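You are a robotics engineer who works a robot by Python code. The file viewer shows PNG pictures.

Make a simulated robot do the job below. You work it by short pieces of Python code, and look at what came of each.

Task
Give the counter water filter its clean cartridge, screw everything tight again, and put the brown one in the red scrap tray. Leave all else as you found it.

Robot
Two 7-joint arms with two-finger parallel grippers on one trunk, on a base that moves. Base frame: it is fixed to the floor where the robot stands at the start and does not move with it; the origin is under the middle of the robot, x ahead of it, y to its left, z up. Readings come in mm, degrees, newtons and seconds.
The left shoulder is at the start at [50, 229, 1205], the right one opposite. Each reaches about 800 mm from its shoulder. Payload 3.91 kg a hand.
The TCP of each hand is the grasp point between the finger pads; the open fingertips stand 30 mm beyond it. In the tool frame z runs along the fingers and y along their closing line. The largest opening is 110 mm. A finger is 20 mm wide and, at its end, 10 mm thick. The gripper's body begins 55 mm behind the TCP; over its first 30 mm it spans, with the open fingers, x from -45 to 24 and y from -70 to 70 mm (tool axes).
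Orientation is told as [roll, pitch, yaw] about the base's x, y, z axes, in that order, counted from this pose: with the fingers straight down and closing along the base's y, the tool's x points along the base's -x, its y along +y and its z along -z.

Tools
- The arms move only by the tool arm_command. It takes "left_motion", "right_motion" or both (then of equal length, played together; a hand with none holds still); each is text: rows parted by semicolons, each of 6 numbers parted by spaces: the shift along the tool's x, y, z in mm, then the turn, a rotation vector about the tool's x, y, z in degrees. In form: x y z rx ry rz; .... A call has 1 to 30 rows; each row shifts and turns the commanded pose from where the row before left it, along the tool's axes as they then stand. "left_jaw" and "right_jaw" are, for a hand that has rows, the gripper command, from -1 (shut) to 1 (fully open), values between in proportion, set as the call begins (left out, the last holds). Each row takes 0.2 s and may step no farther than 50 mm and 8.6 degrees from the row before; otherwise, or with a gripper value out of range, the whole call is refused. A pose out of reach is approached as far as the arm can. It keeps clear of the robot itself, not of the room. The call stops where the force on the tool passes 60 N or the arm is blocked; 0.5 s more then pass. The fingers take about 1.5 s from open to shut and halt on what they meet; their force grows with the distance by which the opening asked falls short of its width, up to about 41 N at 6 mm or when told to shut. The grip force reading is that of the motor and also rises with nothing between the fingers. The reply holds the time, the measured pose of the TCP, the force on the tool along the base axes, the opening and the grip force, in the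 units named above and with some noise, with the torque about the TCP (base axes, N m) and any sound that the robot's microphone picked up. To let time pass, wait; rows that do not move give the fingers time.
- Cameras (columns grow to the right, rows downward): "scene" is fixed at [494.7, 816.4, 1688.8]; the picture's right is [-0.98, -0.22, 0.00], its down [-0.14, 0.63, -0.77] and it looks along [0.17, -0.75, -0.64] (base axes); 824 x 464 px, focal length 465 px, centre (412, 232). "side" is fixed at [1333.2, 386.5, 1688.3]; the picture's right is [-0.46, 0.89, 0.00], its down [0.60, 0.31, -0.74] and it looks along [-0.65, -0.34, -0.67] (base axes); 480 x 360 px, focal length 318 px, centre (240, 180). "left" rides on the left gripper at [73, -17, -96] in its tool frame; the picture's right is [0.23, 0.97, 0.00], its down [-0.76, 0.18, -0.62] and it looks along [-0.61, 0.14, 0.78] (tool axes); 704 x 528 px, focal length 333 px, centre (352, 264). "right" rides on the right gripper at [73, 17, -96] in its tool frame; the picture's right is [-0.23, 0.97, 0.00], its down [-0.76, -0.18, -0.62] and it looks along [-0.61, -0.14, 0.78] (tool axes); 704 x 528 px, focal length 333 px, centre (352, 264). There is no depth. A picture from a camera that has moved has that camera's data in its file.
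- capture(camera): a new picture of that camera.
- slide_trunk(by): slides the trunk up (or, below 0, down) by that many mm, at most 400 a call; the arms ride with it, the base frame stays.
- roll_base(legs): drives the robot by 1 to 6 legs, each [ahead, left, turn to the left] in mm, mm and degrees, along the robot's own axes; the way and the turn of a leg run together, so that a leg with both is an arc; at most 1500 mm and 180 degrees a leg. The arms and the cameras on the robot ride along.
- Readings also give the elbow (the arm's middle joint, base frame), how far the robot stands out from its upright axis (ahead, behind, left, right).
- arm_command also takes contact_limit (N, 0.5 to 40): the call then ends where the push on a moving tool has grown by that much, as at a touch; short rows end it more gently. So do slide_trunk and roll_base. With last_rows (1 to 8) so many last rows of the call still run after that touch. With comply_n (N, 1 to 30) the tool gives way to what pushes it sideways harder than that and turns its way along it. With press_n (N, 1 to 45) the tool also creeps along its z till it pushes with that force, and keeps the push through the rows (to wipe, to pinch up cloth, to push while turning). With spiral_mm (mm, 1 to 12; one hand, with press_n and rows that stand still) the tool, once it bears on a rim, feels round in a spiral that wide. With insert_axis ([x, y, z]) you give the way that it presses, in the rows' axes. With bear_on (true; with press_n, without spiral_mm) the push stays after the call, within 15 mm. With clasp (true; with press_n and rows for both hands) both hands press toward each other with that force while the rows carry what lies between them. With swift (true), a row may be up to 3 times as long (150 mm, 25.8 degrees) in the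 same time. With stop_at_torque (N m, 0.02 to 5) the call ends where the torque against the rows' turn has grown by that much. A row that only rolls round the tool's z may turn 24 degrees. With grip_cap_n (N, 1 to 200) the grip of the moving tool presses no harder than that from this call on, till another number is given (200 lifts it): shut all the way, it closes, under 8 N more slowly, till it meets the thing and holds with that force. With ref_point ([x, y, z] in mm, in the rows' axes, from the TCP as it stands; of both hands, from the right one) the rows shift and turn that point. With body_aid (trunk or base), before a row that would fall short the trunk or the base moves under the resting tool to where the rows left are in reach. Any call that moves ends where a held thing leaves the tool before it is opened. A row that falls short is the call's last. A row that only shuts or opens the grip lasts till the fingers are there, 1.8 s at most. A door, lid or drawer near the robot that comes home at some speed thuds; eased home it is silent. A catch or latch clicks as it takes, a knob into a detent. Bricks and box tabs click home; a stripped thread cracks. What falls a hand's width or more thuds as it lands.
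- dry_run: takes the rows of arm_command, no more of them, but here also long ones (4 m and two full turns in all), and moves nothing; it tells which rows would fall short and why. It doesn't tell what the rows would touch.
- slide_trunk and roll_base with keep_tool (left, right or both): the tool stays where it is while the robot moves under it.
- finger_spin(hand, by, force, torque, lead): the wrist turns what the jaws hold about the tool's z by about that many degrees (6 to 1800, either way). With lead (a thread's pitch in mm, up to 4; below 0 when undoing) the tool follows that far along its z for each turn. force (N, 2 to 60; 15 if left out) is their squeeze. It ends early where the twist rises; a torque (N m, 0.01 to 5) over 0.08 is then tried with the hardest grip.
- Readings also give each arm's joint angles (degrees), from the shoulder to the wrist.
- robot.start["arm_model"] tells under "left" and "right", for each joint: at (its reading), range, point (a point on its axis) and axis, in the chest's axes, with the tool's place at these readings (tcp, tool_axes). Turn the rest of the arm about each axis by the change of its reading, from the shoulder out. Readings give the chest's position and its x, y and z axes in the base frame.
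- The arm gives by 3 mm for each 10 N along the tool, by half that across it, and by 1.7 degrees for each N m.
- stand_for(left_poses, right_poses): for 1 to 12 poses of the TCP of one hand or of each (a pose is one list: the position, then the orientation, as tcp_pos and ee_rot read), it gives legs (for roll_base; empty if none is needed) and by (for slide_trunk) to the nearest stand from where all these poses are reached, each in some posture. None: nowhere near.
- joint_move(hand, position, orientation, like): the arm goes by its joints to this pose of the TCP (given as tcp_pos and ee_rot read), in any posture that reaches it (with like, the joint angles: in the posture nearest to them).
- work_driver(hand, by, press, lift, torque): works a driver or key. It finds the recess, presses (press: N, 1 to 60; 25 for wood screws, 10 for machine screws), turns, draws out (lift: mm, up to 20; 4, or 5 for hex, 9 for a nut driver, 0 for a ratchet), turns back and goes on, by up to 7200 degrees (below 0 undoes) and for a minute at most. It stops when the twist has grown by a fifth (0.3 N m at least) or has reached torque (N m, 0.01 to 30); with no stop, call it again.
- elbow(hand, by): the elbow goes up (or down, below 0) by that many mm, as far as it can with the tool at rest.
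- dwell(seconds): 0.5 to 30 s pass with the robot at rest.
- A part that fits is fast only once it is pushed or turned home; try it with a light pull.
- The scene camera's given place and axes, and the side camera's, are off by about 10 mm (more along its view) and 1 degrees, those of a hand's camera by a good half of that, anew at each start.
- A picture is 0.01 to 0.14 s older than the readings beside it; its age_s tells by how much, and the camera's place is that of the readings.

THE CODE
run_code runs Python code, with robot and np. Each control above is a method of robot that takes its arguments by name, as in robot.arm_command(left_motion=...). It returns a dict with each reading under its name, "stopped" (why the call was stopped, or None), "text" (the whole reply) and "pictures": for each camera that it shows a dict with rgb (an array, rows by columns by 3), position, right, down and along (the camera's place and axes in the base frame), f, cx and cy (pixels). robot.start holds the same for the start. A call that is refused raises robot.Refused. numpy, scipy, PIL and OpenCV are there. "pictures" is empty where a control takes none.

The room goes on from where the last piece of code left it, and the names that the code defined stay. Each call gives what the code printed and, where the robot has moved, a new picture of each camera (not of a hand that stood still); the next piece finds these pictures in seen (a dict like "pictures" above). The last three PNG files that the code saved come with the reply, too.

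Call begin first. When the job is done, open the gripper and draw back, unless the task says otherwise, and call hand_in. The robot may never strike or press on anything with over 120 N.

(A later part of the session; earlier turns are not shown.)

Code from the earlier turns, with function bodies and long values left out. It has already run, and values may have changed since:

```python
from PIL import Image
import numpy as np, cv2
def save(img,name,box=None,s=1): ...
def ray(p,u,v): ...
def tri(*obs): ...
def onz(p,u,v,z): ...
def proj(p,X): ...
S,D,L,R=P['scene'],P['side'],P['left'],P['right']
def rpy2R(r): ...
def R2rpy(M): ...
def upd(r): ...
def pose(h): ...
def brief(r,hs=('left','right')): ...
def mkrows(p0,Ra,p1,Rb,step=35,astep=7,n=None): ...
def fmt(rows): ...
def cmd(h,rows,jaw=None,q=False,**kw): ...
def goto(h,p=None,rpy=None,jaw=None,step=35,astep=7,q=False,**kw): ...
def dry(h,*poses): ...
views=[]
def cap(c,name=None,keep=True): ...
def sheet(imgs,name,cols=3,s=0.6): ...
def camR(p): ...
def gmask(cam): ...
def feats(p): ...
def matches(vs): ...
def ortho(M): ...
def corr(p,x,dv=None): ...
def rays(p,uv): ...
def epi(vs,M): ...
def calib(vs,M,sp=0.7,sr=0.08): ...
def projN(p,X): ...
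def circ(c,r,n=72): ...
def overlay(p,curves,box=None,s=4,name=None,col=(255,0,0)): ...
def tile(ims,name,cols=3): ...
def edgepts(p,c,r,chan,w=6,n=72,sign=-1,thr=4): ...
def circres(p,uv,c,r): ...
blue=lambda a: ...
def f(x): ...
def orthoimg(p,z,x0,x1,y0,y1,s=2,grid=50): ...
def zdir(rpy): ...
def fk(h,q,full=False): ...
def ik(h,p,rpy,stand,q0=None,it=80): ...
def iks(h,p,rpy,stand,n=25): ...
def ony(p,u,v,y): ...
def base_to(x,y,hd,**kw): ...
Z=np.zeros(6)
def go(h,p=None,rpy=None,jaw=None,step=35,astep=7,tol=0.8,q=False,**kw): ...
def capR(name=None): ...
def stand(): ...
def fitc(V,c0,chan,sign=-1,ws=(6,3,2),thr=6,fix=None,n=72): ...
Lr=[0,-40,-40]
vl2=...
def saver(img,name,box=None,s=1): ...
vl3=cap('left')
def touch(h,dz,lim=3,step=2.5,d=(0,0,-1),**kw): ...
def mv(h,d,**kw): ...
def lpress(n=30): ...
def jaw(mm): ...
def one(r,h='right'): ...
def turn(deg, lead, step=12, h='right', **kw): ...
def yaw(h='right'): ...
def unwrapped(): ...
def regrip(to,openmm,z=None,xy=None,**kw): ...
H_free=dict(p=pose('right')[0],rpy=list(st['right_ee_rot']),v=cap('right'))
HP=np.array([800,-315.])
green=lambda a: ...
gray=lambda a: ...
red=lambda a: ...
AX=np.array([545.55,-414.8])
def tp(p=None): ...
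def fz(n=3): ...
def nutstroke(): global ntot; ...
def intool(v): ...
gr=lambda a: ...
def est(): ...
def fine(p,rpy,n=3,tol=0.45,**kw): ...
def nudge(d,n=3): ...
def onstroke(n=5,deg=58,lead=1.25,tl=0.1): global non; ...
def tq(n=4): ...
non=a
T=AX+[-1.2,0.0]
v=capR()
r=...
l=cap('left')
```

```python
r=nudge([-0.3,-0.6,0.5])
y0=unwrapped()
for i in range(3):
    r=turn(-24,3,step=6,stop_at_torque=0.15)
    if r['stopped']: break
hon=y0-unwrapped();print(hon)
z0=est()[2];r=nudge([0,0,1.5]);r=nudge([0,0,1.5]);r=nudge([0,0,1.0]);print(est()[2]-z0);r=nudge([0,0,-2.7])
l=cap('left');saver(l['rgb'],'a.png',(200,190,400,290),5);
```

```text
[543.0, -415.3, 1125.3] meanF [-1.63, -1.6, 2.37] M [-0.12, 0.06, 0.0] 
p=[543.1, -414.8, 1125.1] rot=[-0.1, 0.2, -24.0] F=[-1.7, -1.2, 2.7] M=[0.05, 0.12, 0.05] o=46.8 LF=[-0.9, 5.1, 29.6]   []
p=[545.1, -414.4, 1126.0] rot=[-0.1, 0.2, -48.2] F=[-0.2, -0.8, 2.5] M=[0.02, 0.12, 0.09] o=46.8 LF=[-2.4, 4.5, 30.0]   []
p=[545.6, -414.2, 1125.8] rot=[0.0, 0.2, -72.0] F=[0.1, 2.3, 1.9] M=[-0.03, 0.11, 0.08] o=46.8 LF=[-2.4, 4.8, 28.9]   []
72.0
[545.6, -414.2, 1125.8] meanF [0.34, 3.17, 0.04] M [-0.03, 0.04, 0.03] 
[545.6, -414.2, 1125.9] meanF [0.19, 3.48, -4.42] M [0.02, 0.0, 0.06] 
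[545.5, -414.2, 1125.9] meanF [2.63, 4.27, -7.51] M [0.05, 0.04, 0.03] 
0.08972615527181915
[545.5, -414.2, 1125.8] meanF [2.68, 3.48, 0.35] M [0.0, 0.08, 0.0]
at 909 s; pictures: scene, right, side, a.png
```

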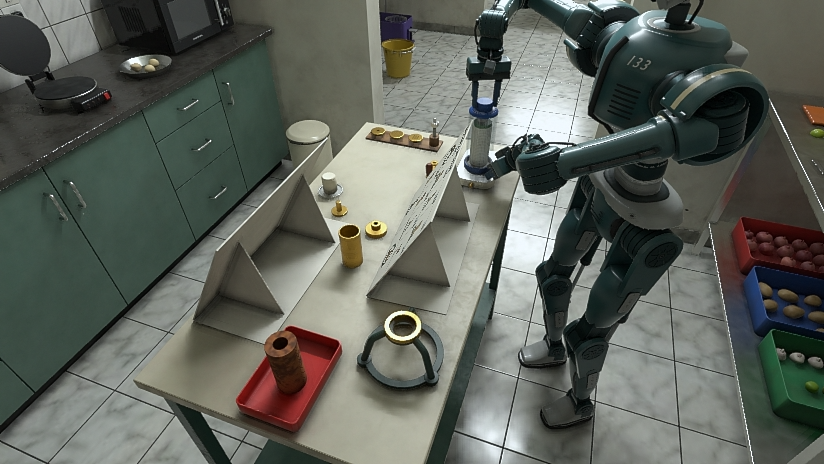

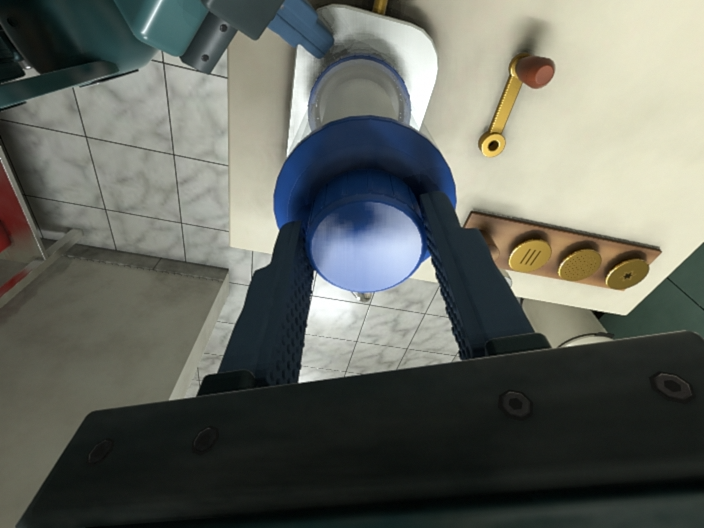

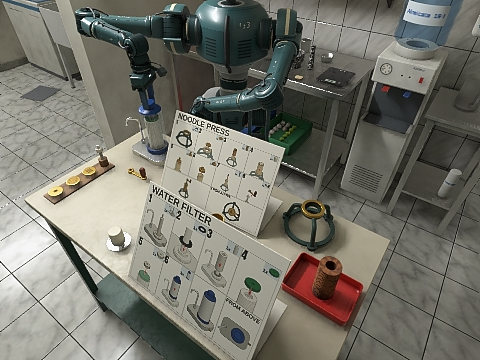

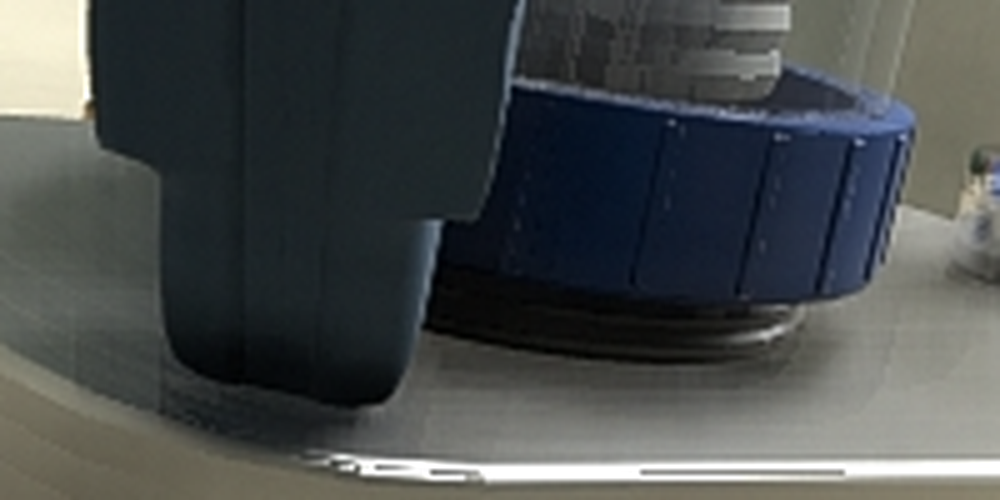

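```python
non_nut=non;non=hon
for s_ in range(3):
    r=regrip(220,64,1124.0-non/360*3)
    r=onstroke(lead=3,tl=0.18)
    if r['stopped'] or abs(r['right_moment'][2])>0.2: break
l=cap('left');saver(l['rgb'],'a.png',(200,190,400,290),5);
```

```text
p=[545.8, -415.6, 1122.8] rot=[0.5, 0.0, -139.9] F=[1.6, 0.1, 0.2] M=[-0.22, -0.01, 0.01] o=46.7 LF=[-1.2, 3.9, 31.4]   []
p=[546.0, -416.1, 1122.3] rot=[0.3, 0.1, 162.2] F=[3.4, -3.9, 3.4] M=[0.08, 0.07, 0.04] o=46.7 LF=[-3.4, 4.5, 31.4]   []
p=[546.0, -416.6, 1122.6] rot=[0.2, 0.3, 104.2] F=[3.2, -2.1, 6.1] M=[-0.26, 0.35, 0.04] o=46.7 LF=[-1.1, 4.6, 31.1]   []
p=[545.6, -416.5, 1122.1] rot=[0.2, 0.4, 46.0] F=[0.2, -4.4, 6.7] M=[-0.01, 0.39, 0.07] o=46.7 LF=[-1.1, 4.4, 31.4]   []
p=[545.1, -416.0, 1121.0] rot=[0.1, 0.1, -12.1] F=[-3.1, -3.5, 5.2] M=[0.27, 0.16, 0.04] o=46.7 LF=[-0.5, 5.2, 30.8]   []
p=[545.3, -415.6, 1120.5] rot=[0.3, 0.1, -69.9] F=[-0.2, -1.5, 5.6] M=[-0.01, 0.14, 0.07] o=46.7 LF=[-1.2, 3.4, 29.8]   []
on 362.0
p=[544.8, -416.0, 1121.5] rot=[0.1, -0.3, -139.8] F=[3.8, -4.3, 1.1] M=[0.04, 0.09, 0.06] o=46.6 LF=[-1.1, 3.2, 29.0]   []
p=[545.8, -415.7, 1122.3] rot=[0.0, -0.2, 162.4] F=[1.3, -1.9, 3.1] M=[-0.02, 0.29, 0.07] o=46.6 LF=[-1.7, 4.3, 28.0]   []
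p=[545.8, -415.6, 1121.8] rot=[0.0, -0.2, 104.3] F=[1.7, -2.4, 2.8] M=[0.35, -0.1, 0.07] o=46.6 LF=[-1.4, 4.3, 29.5]   []
p=[545.6, -415.8, 1120.0] rot=[0.0, 0.0, 46.2] F=[1.1, -4.7, 2.2] M=[0.13, -0.18, 0.03] o=46.6 LF=[-1.6, 4.8, 31.5]   []
p=[545.7, -415.9, 1119.6] rot=[0.0, -0.2, -11.9] F=[2.4, -5.0, 4.9] M=[0.1, -0.09, 0.08] o=46.6 LF=[-2.4, 3.1, 29.1]   []
p=[545.6, -415.3, 1120.1] rot=[0.0, -0.2, -69.8] F=[2.6, -2.9, 1.9] M=[0.11, -0.15, 0.05] o=46.6 LF=[-1.3, 4.3, 28.5]   []
on 652.0
p=[545.8, -414.7, 1117.4] rot=[0.0, 0.1, -140.1] F=[-2.4, 3.0, -0.3] M=[-0.03, 0.02, 0.01] o=46.7 LF=[-1.3, 4.3, 30.0]   []
p=[545.9, -415.2, 1116.9] rot=[0.1, 0.3, 162.3] F=[-2.3, -1.1, 5.1] M=[-0.23, -0.03, 0.08] o=46.7 LF=[-0.8, 4.2, 31.5]   []
p=[544.5, -416.9, 1116.8] rot=[0.0, 0.3, 104.0] F=[-2.3, -1.2, 4.5] M=[-0.23, 0.09, 0.03] o=46.7 LF=[-0.7, 3.6, 31.2]   []
p=[544.1, -416.7, 1116.3] rot=[0.1, 0.1, 46.0] F=[-4.6, -1.5, 5.1] M=[0.04, 0.1, 0.08] o=46.7 LF=[-0.9, 3.5, 29.6]   []
p=[545.4, -414.8, 1115.7] rot=[0.1, 0.2, -12.1] F=[-4.8, 0.5, 4.0] M=[-0.04, 0.06, 0.06] o=46.7 LF=[0.0, 3.9, 29.5]   []
p=[545.7, -414.4, 1115.3] rot=[0.1, 0.2, -70.1] F=[-3.8, 1.6, 4.6] M=[0.02, 0.07, 0.02] o=46.7 LF=[-0.5, 3.3, 30.1]   []
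on 942.0
at 967 s; pictures: scene, right, side, a.png
```

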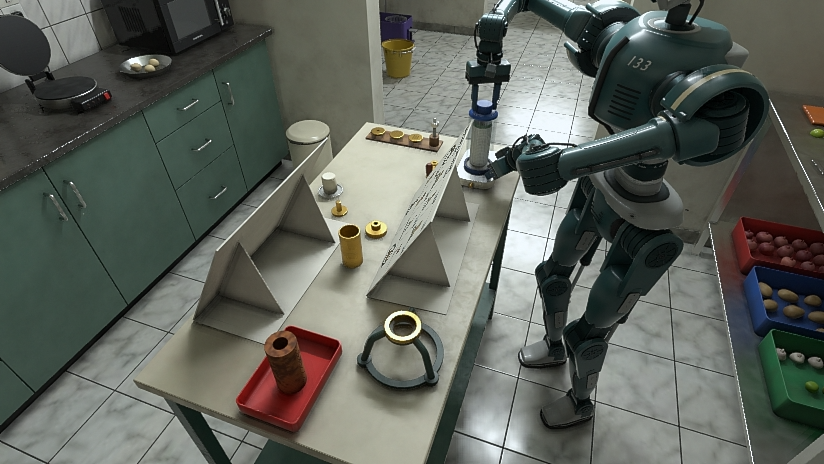

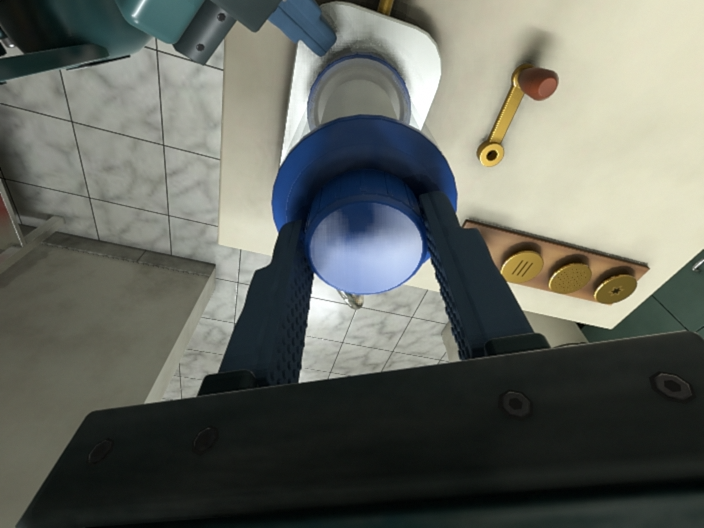

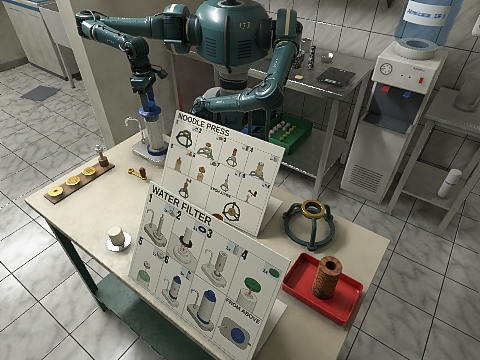

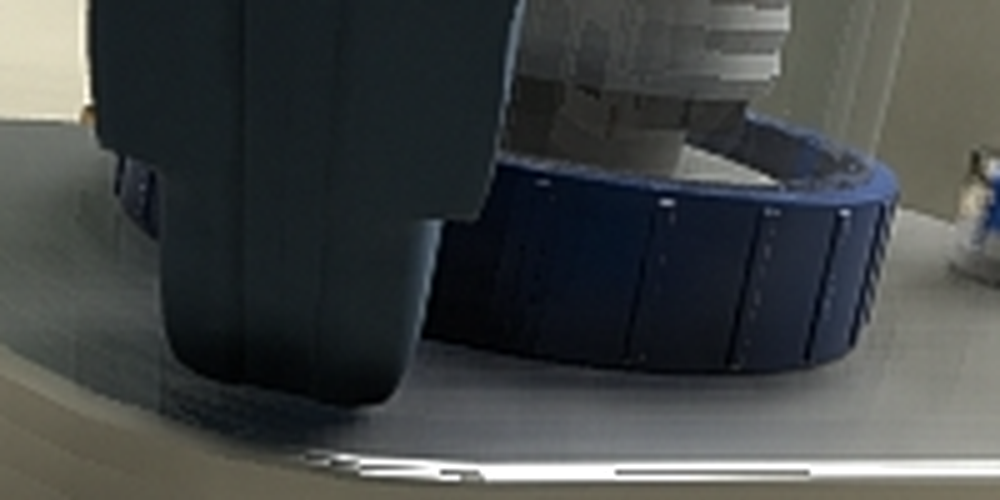

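```python
r=regrip(160,64,1116.0);y0=unwrapped()
for i in range(3):
    r=turn(-28,3,step=7,stop_at_torque=0.2)
    if r['stopped']: break
ms=[]
for i in range(45):
    r=cmd('right',[[0,0,0.025,0,0,3]],q=True);a=non+y0-unwrapped();ms.append(r['right_moment'][2])
    print(round(a,1),r['right_moment'],r['right_wrist_force'],r['left_wrist_force'],r['stopped'] or '')
    if r['stopped'] or ms[-1]>0.53: break
non=a
l=cap('left');saver(l['rgb'],'a.png',(90,130,470,330),3);
```

```text
p=[544.0, -415.5, 1115.1] rot=[-0.1, -0.2, 160.0] F=[-1.6, -2.6, -0.6] M=[-0.21, 0.0, 0.02] o=46.8 LF=[-1.4, 4.5, 30.3]   []
p=[544.3, -415.1, 1114.9] rot=[0.1, -0.2, 132.1] F=[-1.2, -0.3, 1.2] M=[0.06, 0.05, 0.07] o=46.8 LF=[-0.8, 3.0, 31.9]   []
p=[544.9, -414.1, 1115.7] rot=[0.1, -0.2, 104.4] F=[-1.7, -0.3, -0.1] M=[0.04, 0.07, 0.01] o=46.8 LF=[-1.2, 4.1, 30.6]   []
p=[545.4, -414.1, 1115.4] rot=[0.1, -0.1, 76.0] F=[1.3, -3.8, 3.7] M=[0.06, 0.13, 0.06] o=46.8 LF=[-1.3, 3.8, 32.0]   []
1028.8 [-0.04, 0.11, 0.03] [2.1, -0.4, 2.8] [-1.5, 3.5, 30.9] 
1031.9 [0.0, 0.1, 0.04] [1.4, -1.1, 2.2] [-1.6, 3.6, 32.0] 
1034.8 [0.04, 0.11, 0.05] [2.0, -3.6, 3.2] [-1.8, 3.6, 31.4] 
1037.9 [0.0, 0.09, 0.06] [1.8, -3.8, 3.2] [-2.0, 4.1, 30.8] 
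1040.8 [0.06, 0.1, 0.05] [2.0, -3.6, 3.1] [-1.7, 3.7, 32.2] 
1044.1 [0.08, 0.09, 0.04] [2.1, -2.6, 3.2] [-1.3, 3.7, 30.8] 
1046.6 [-0.02, 0.09, 0.03] [1.6, -1.4, 3.0] [-1.7, 3.2, 31.1] 
1049.7 [0.02, 0.08, 0.02] [1.5, -0.1, 2.9] [-1.9, 4.1, 31.6] 
1052.9 [0.02, 0.17, 0.04] [0.2, -1.3, 3.0] [-1.5, 3.6, 30.0] 
1055.8 [0.04, 0.04, 0.09] [1.2, -0.1, 3.4] [-1.4, 4.4, 30.8] 
1058.6 [0.03, 0.13, 0.2] [2.6, -3.0, 3.2] [-2.1, 4.6, 30.9] 
1061.5 [0.09, 0.06, 0.2] [2.8, -3.0, 0.0] [-1.7, 5.1, 31.2] 
1064.4 [0.02, 0.11, 0.24] [4.9, 1.3, 0.4] [-2.3, 3.5, 31.6] 
1067.2 [0.06, -0.16, 0.29] [1.7, -2.5, 0.8] [-1.6, 5.1, 31.3] 
1070.2 [0.02, 0.07, 0.33] [3.8, 0.0, 0.9] [-2.2, 4.0, 29.9] 
1073.3 [0.04, 0.11, 0.4] [3.9, -2.5, 1.2] [-0.8, 4.4, 28.9] 
1076.2 [0.05, 0.05, 0.4] [2.4, -2.9, 0.8] [-1.5, 4.9, 29.1] 
1079.1 [-0.24, 0.01, 0.4] [3.7, -2.4, 0.5] [-2.4, 4.5, 28.5] 
1081.6 [0.19, -0.03, 0.59] [3.2, -3.4, 0.5] [-2.0, 4.9, 28.6]
at 988 s; pictures: scene, right, side, a.png
```

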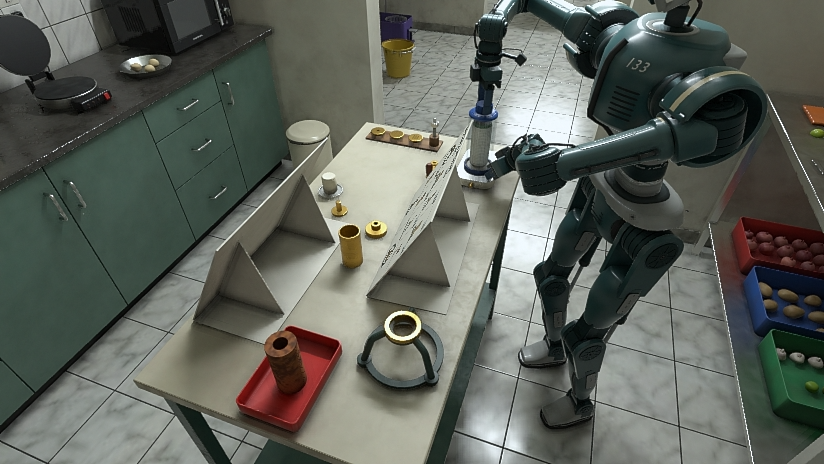

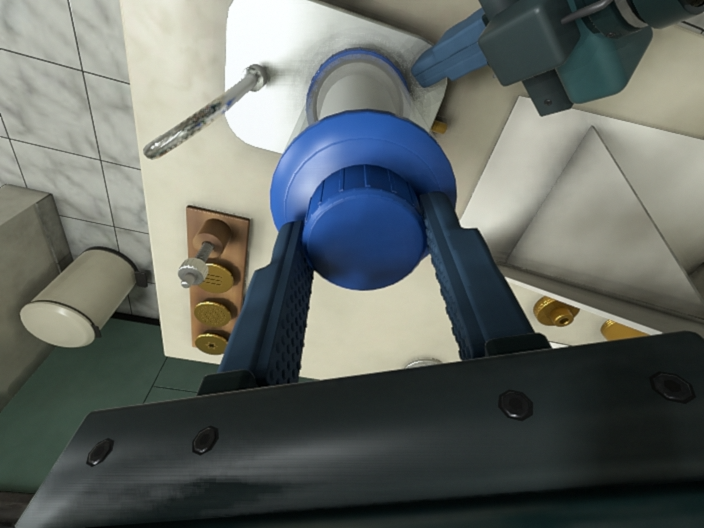

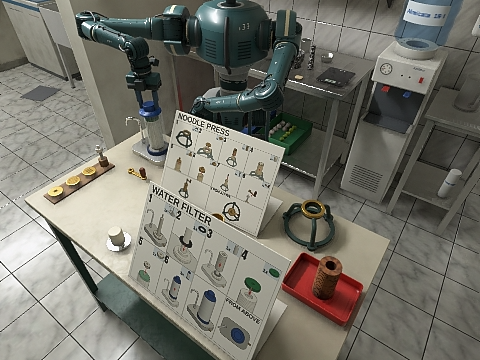

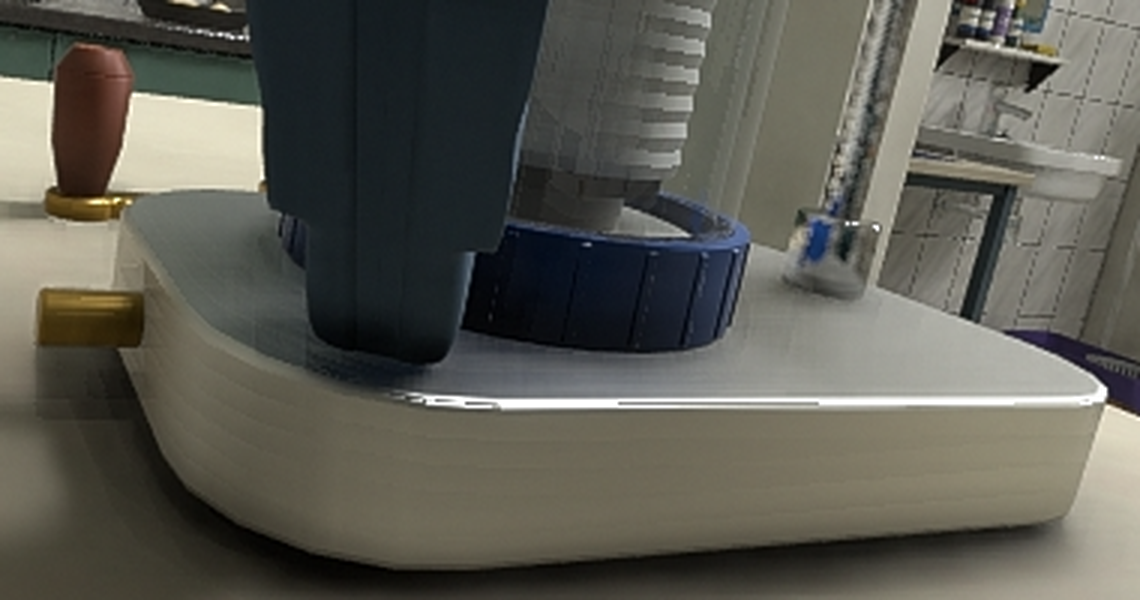

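```python
print([tq(1) for i in range(2)])
r=cmd('right',[Z],jaw=jaw(72),q=True)
r=go('right',[*AX,1170],None,step=8,contact_limit=4,tol=3)
r=go('right',[520,-450,1240],[0,0,10],jaw=1,step=20,tol=3)
r=mv('left',[0,0,16],step=4);r=mv('left',[0,0,20],step=7)
r=go('left',[440,-270,1010],Lr,step=15,tol=2);la=cap('left')
r=go('left',[445,-275,1085],Lr,jaw=1,step=20,tol=2);lb=cap('left')
tile([saver(vl2['rgb'],None,(150,70,400,380),3),saver(la['rgb'],None,(150,70,400,380),3)],'a.png',2)
tile([saver(vl3['rgb'],None,(160,0,410,340),3),saver(lb['rgb'],None,(160,0,410,340),3)],'b.png',2)
```

```text
[0.64, 0.61]
t=993.7 stopped=None
  right: p=[545.7, -415.8, 1170.4] rot=[0.2, -0.3, 20.1] F=[-0.7, 0.1, -0.1] M=[0.0, -0.01, 0.01] open=71.8 gf=0.0
t=996.0 stopped=None
  right: p=[519.5, -449.5, 1239.8] rot=[0.0, -0.1, 9.9] F=[0.0, 0.0, 0.3] M=[-0.01, -0.01, 0.03] open=109.9 gf=0.1
t=997.1 stopped=None
  left: p=[496.7, -353.1, 919.2] rot=[-0.6, -40.2, -40.1] F=[-0.1, -0.5, 0.0] M=[-0.03, 0.05, -0.02] open=0.1 gf=30.5
t=998.2 stopped=None
  left: p=[495.8, -354.8, 938.5] rot=[-0.5, -40.1, -39.9] F=[-0.1, 0.4, 0.4] M=[0.0, 0.01, -0.01] open=0.1 gf=30.5
t=1002.1 stopped=None
  left: p=[440.2, -270.1, 1011.0] rot=[0.3, -40.1, -40.5] F=[-0.2, 0.3, 0.4] M=[0.03, -0.03, -0.01] open=0.1 gf=30.5
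t=1003.7 stopped=None
  left: p=[445.5, -274.8, 1084.7] rot=[-0.1, -39.8, -39.7] F=[0.4, 0.2, 0.5] M=[-0.02, -0.05, -0.04] open=109.5 gf=0.0
at 1004 s; pictures: scene, right, left, side, a.png, b.png
```

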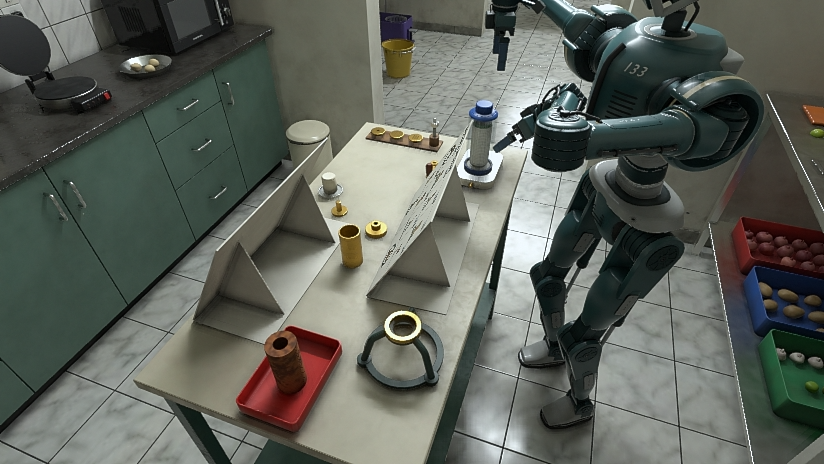

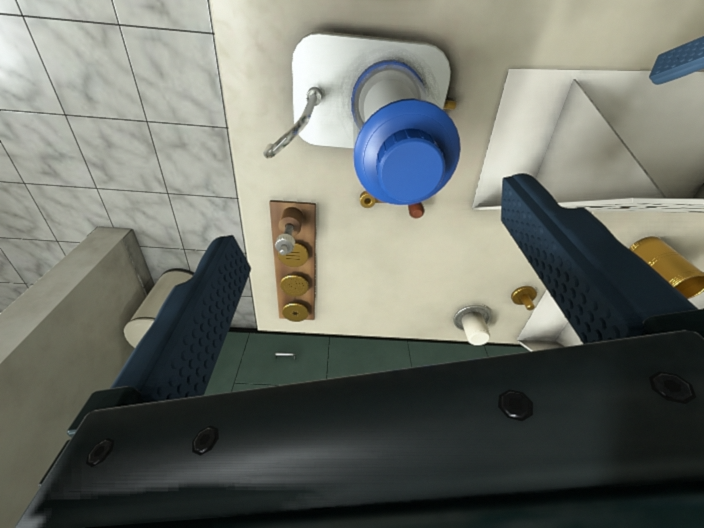

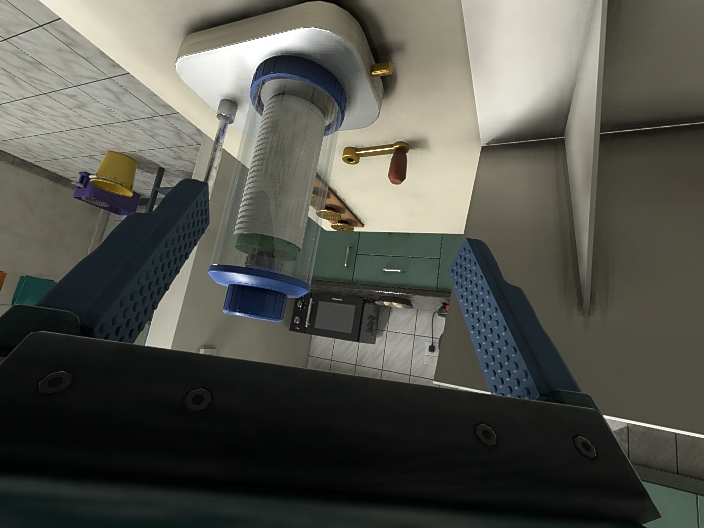

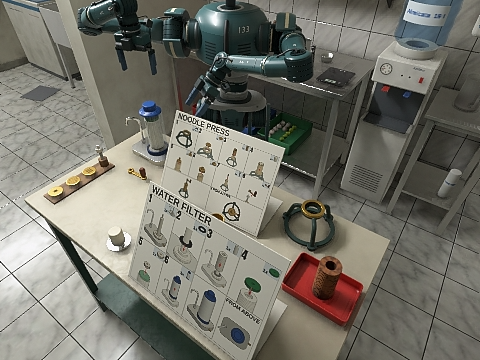

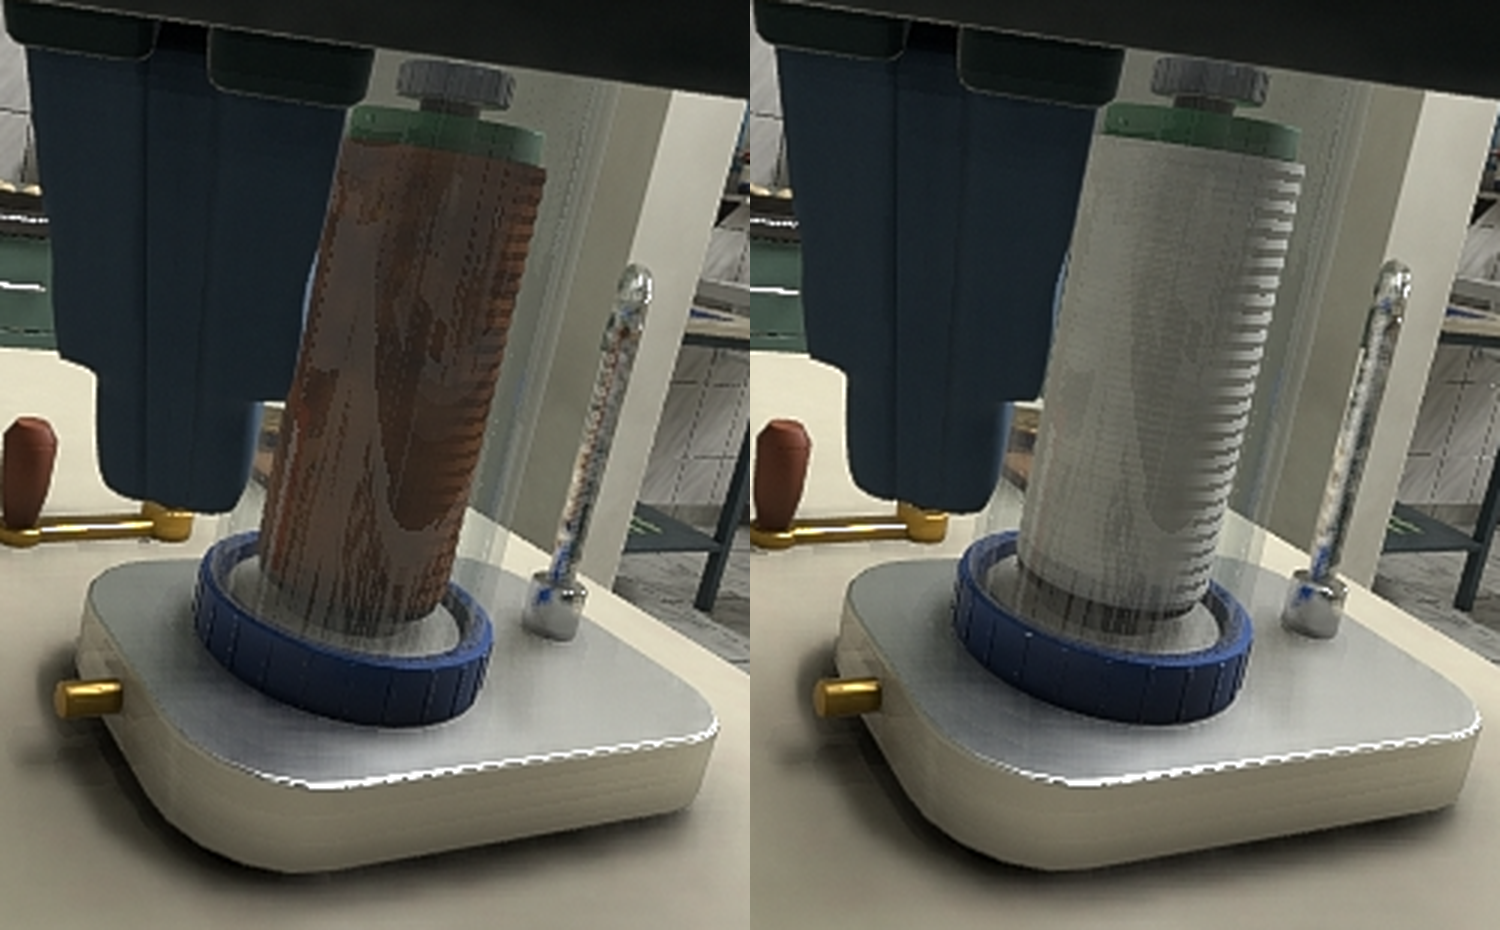

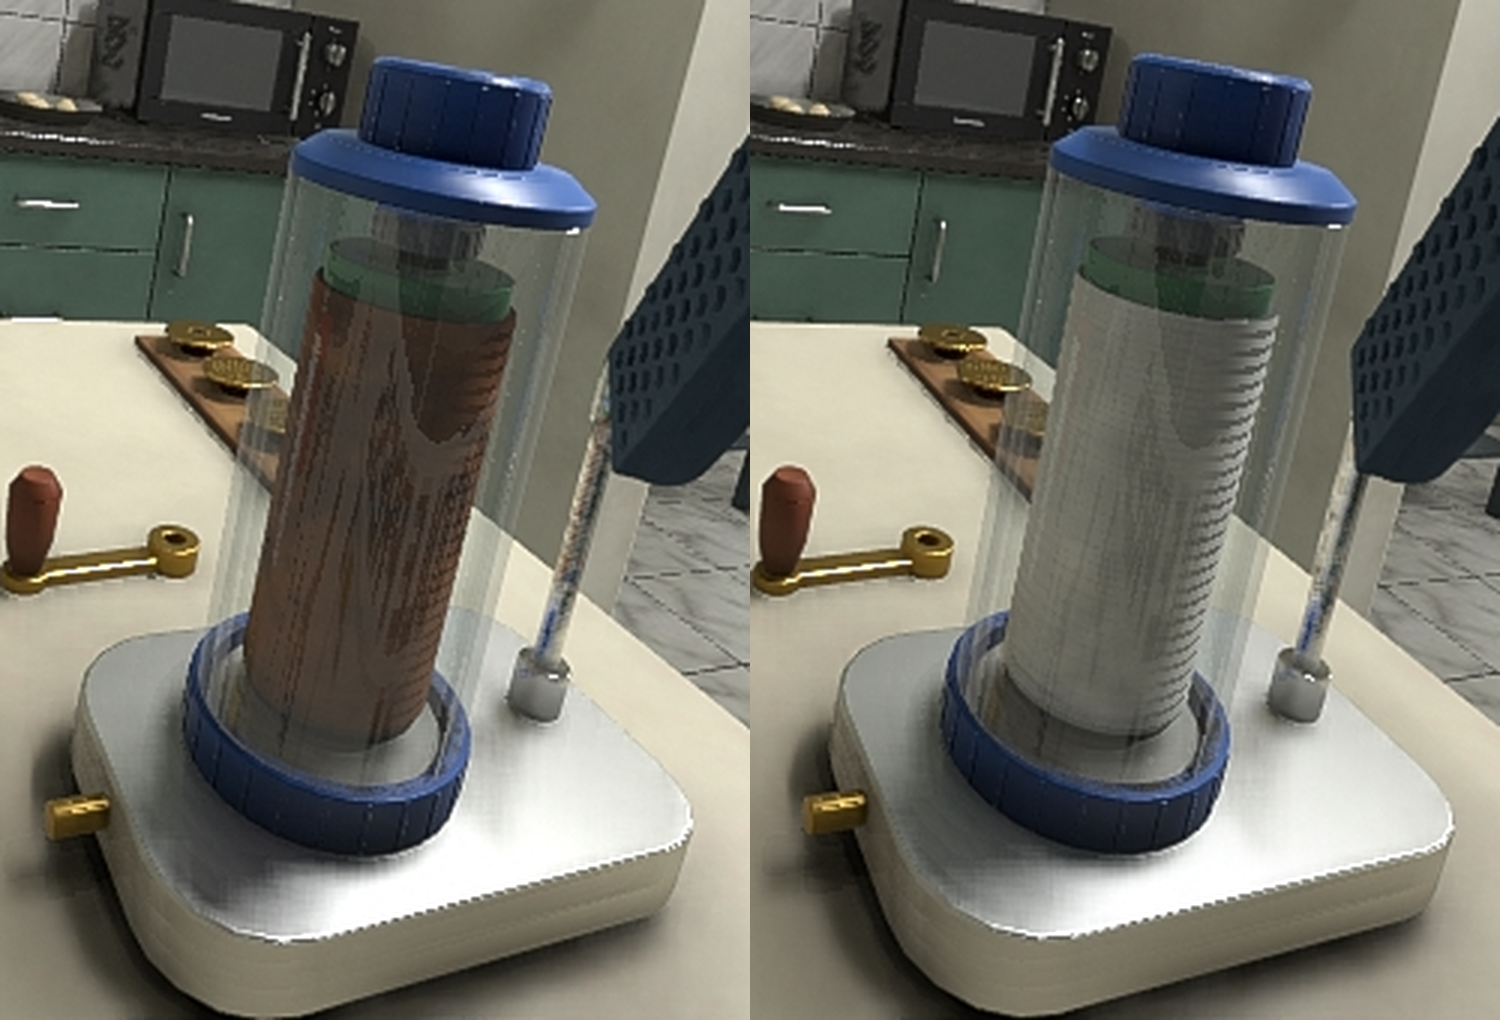

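```python
r=go('left',[420,-120,1150],[0,-20,-25],step=25,tol=4,q=True)
r=go('left',[430,0,1270],[0,0,0],step=25,tol=4,q=True)
r=base_to(10,-277,20);brief(r)
r=upd(robot.dwell(seconds=2))
a=cap('scene',keep=False);b=cap('side',keep=False)
def cr(im,box,s): 
    i=Image.fromarray(im).crop(box);return np.array(i.resize((int(i.width*s),int(i.height*s)),Image.LANCZOS))
tile([cr(S['rgb'],(130,80,540,464),2),cr(a['rgb'],(130,80,540,464),2)],'a.png',2)
tile([cr(D['rgb'],(20,90,400,360),2.2),cr(b['rgb'],(20,90,400,360),2.2)],'b.png',2)
```

```text
base None [11.5, -269.2, 20.9]
t=1011.4 stopped=None
  left: p=[293.6, 4.3, 1268.1] rot=[0.1, 0.1, 0.2] F=[0.0, -0.1, 0.2] M=[-0.02, 0.02, -0.01] open=109.5 gf=0.1
  right: p=[385.0, -445.9, 1238.0] rot=[0.0, 0.1, 9.9] F=[0.0, -1.0, 0.5] M=[0.04, 0.01, -0.01] open=109.9 gf=0.1
at 1013 s; pictures: scene, right, left, side, a.png, b.png
```

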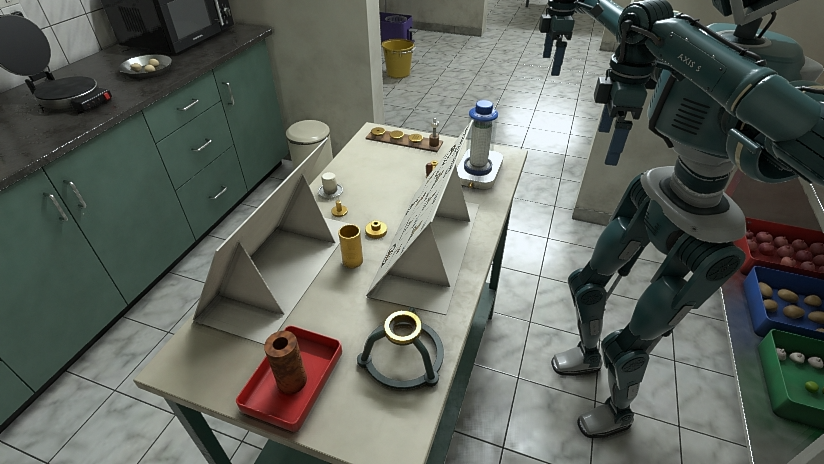

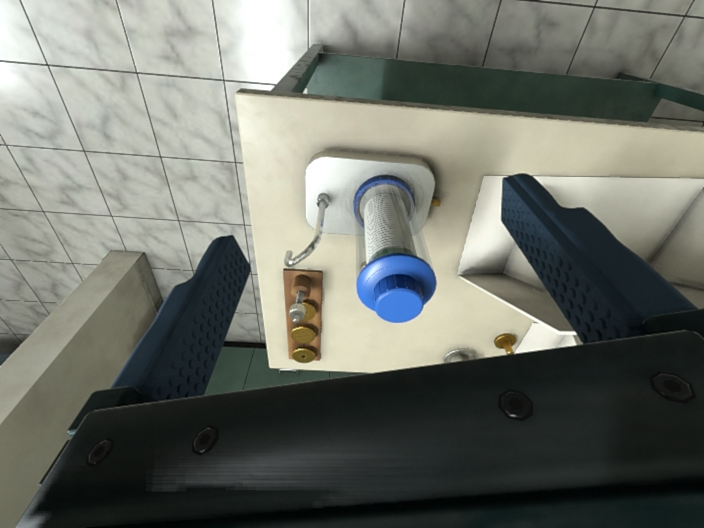

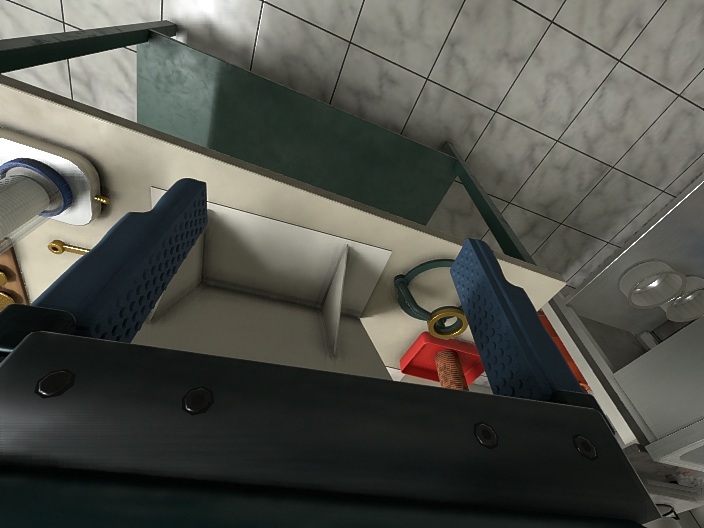

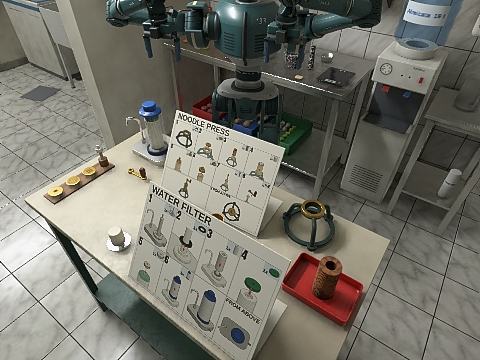

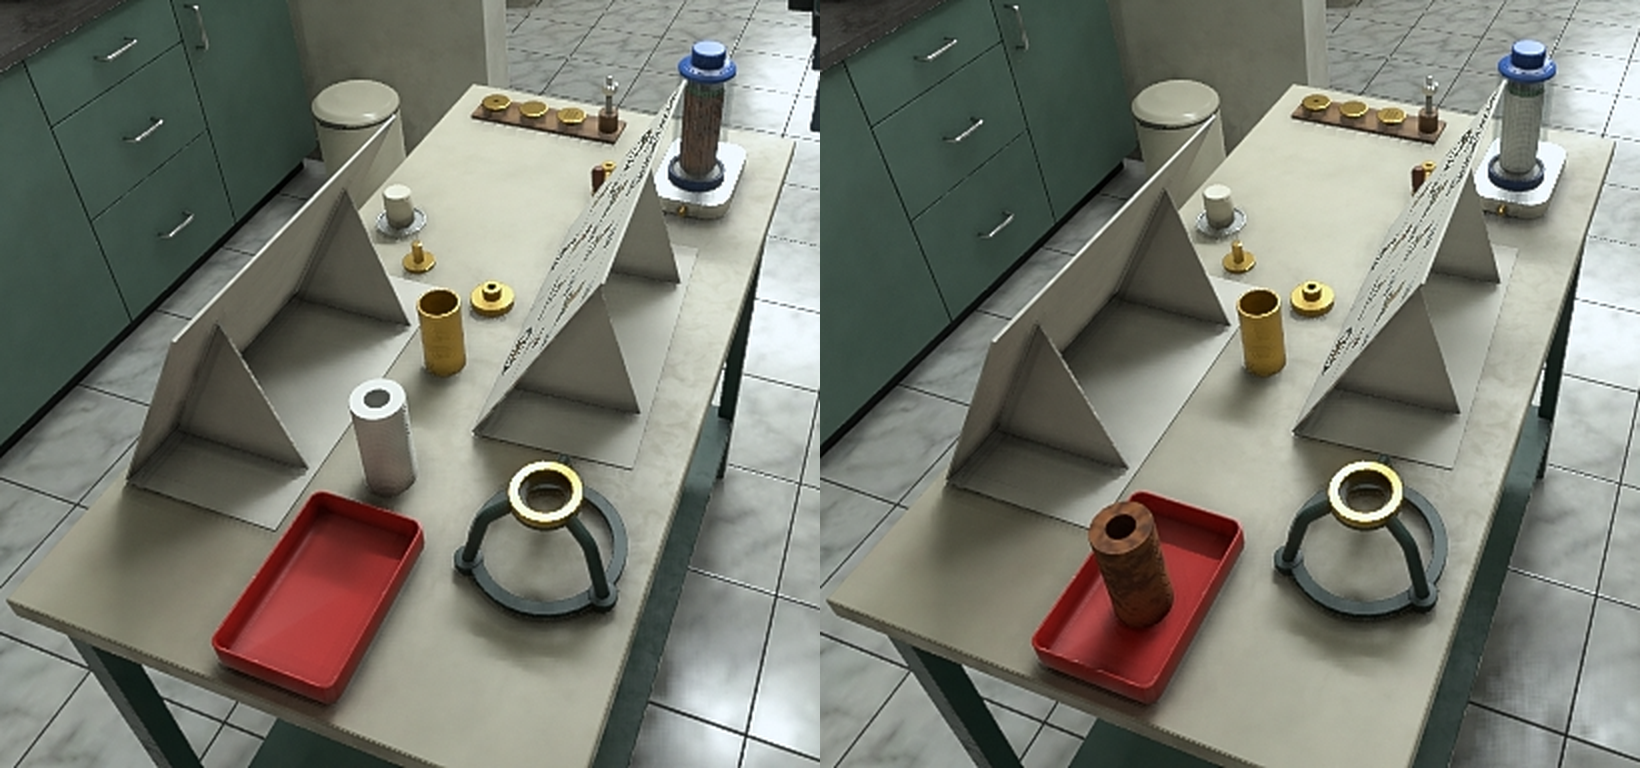

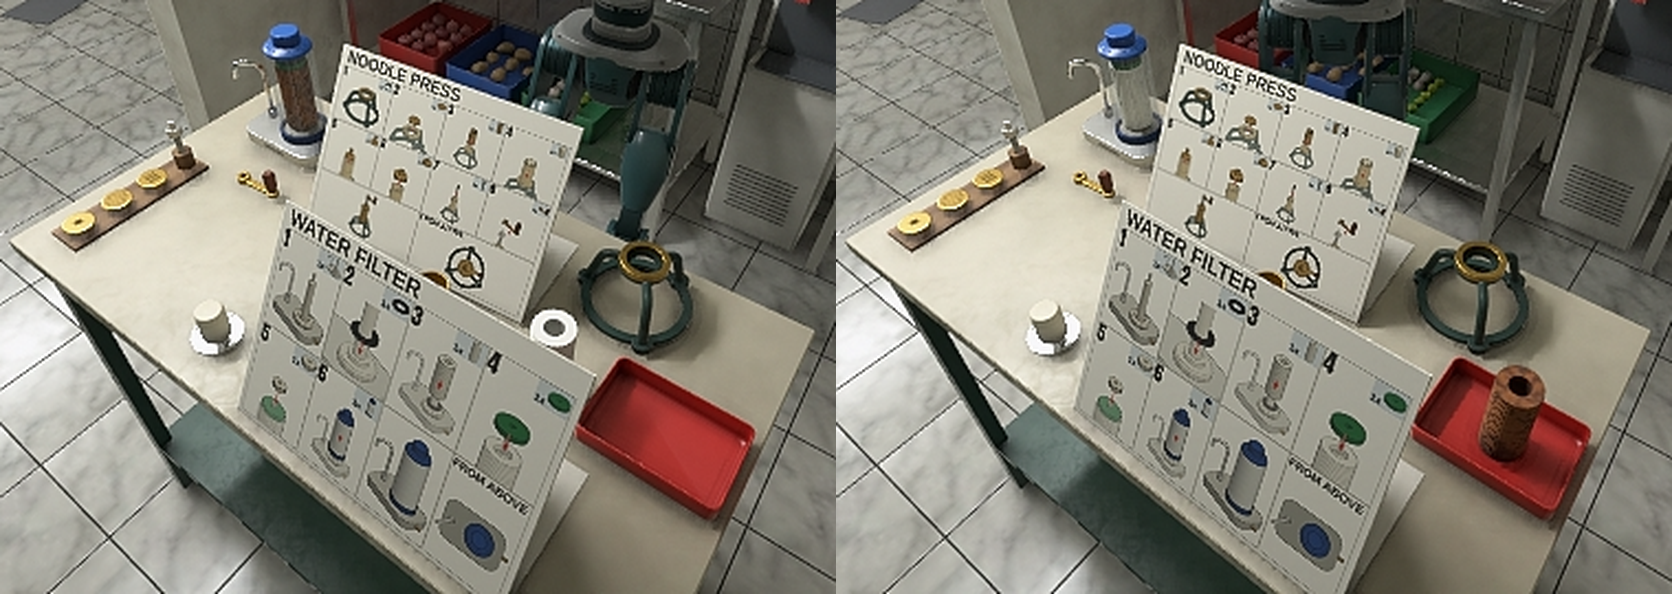

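Request:
hand_in()

```text
Handed in.
```

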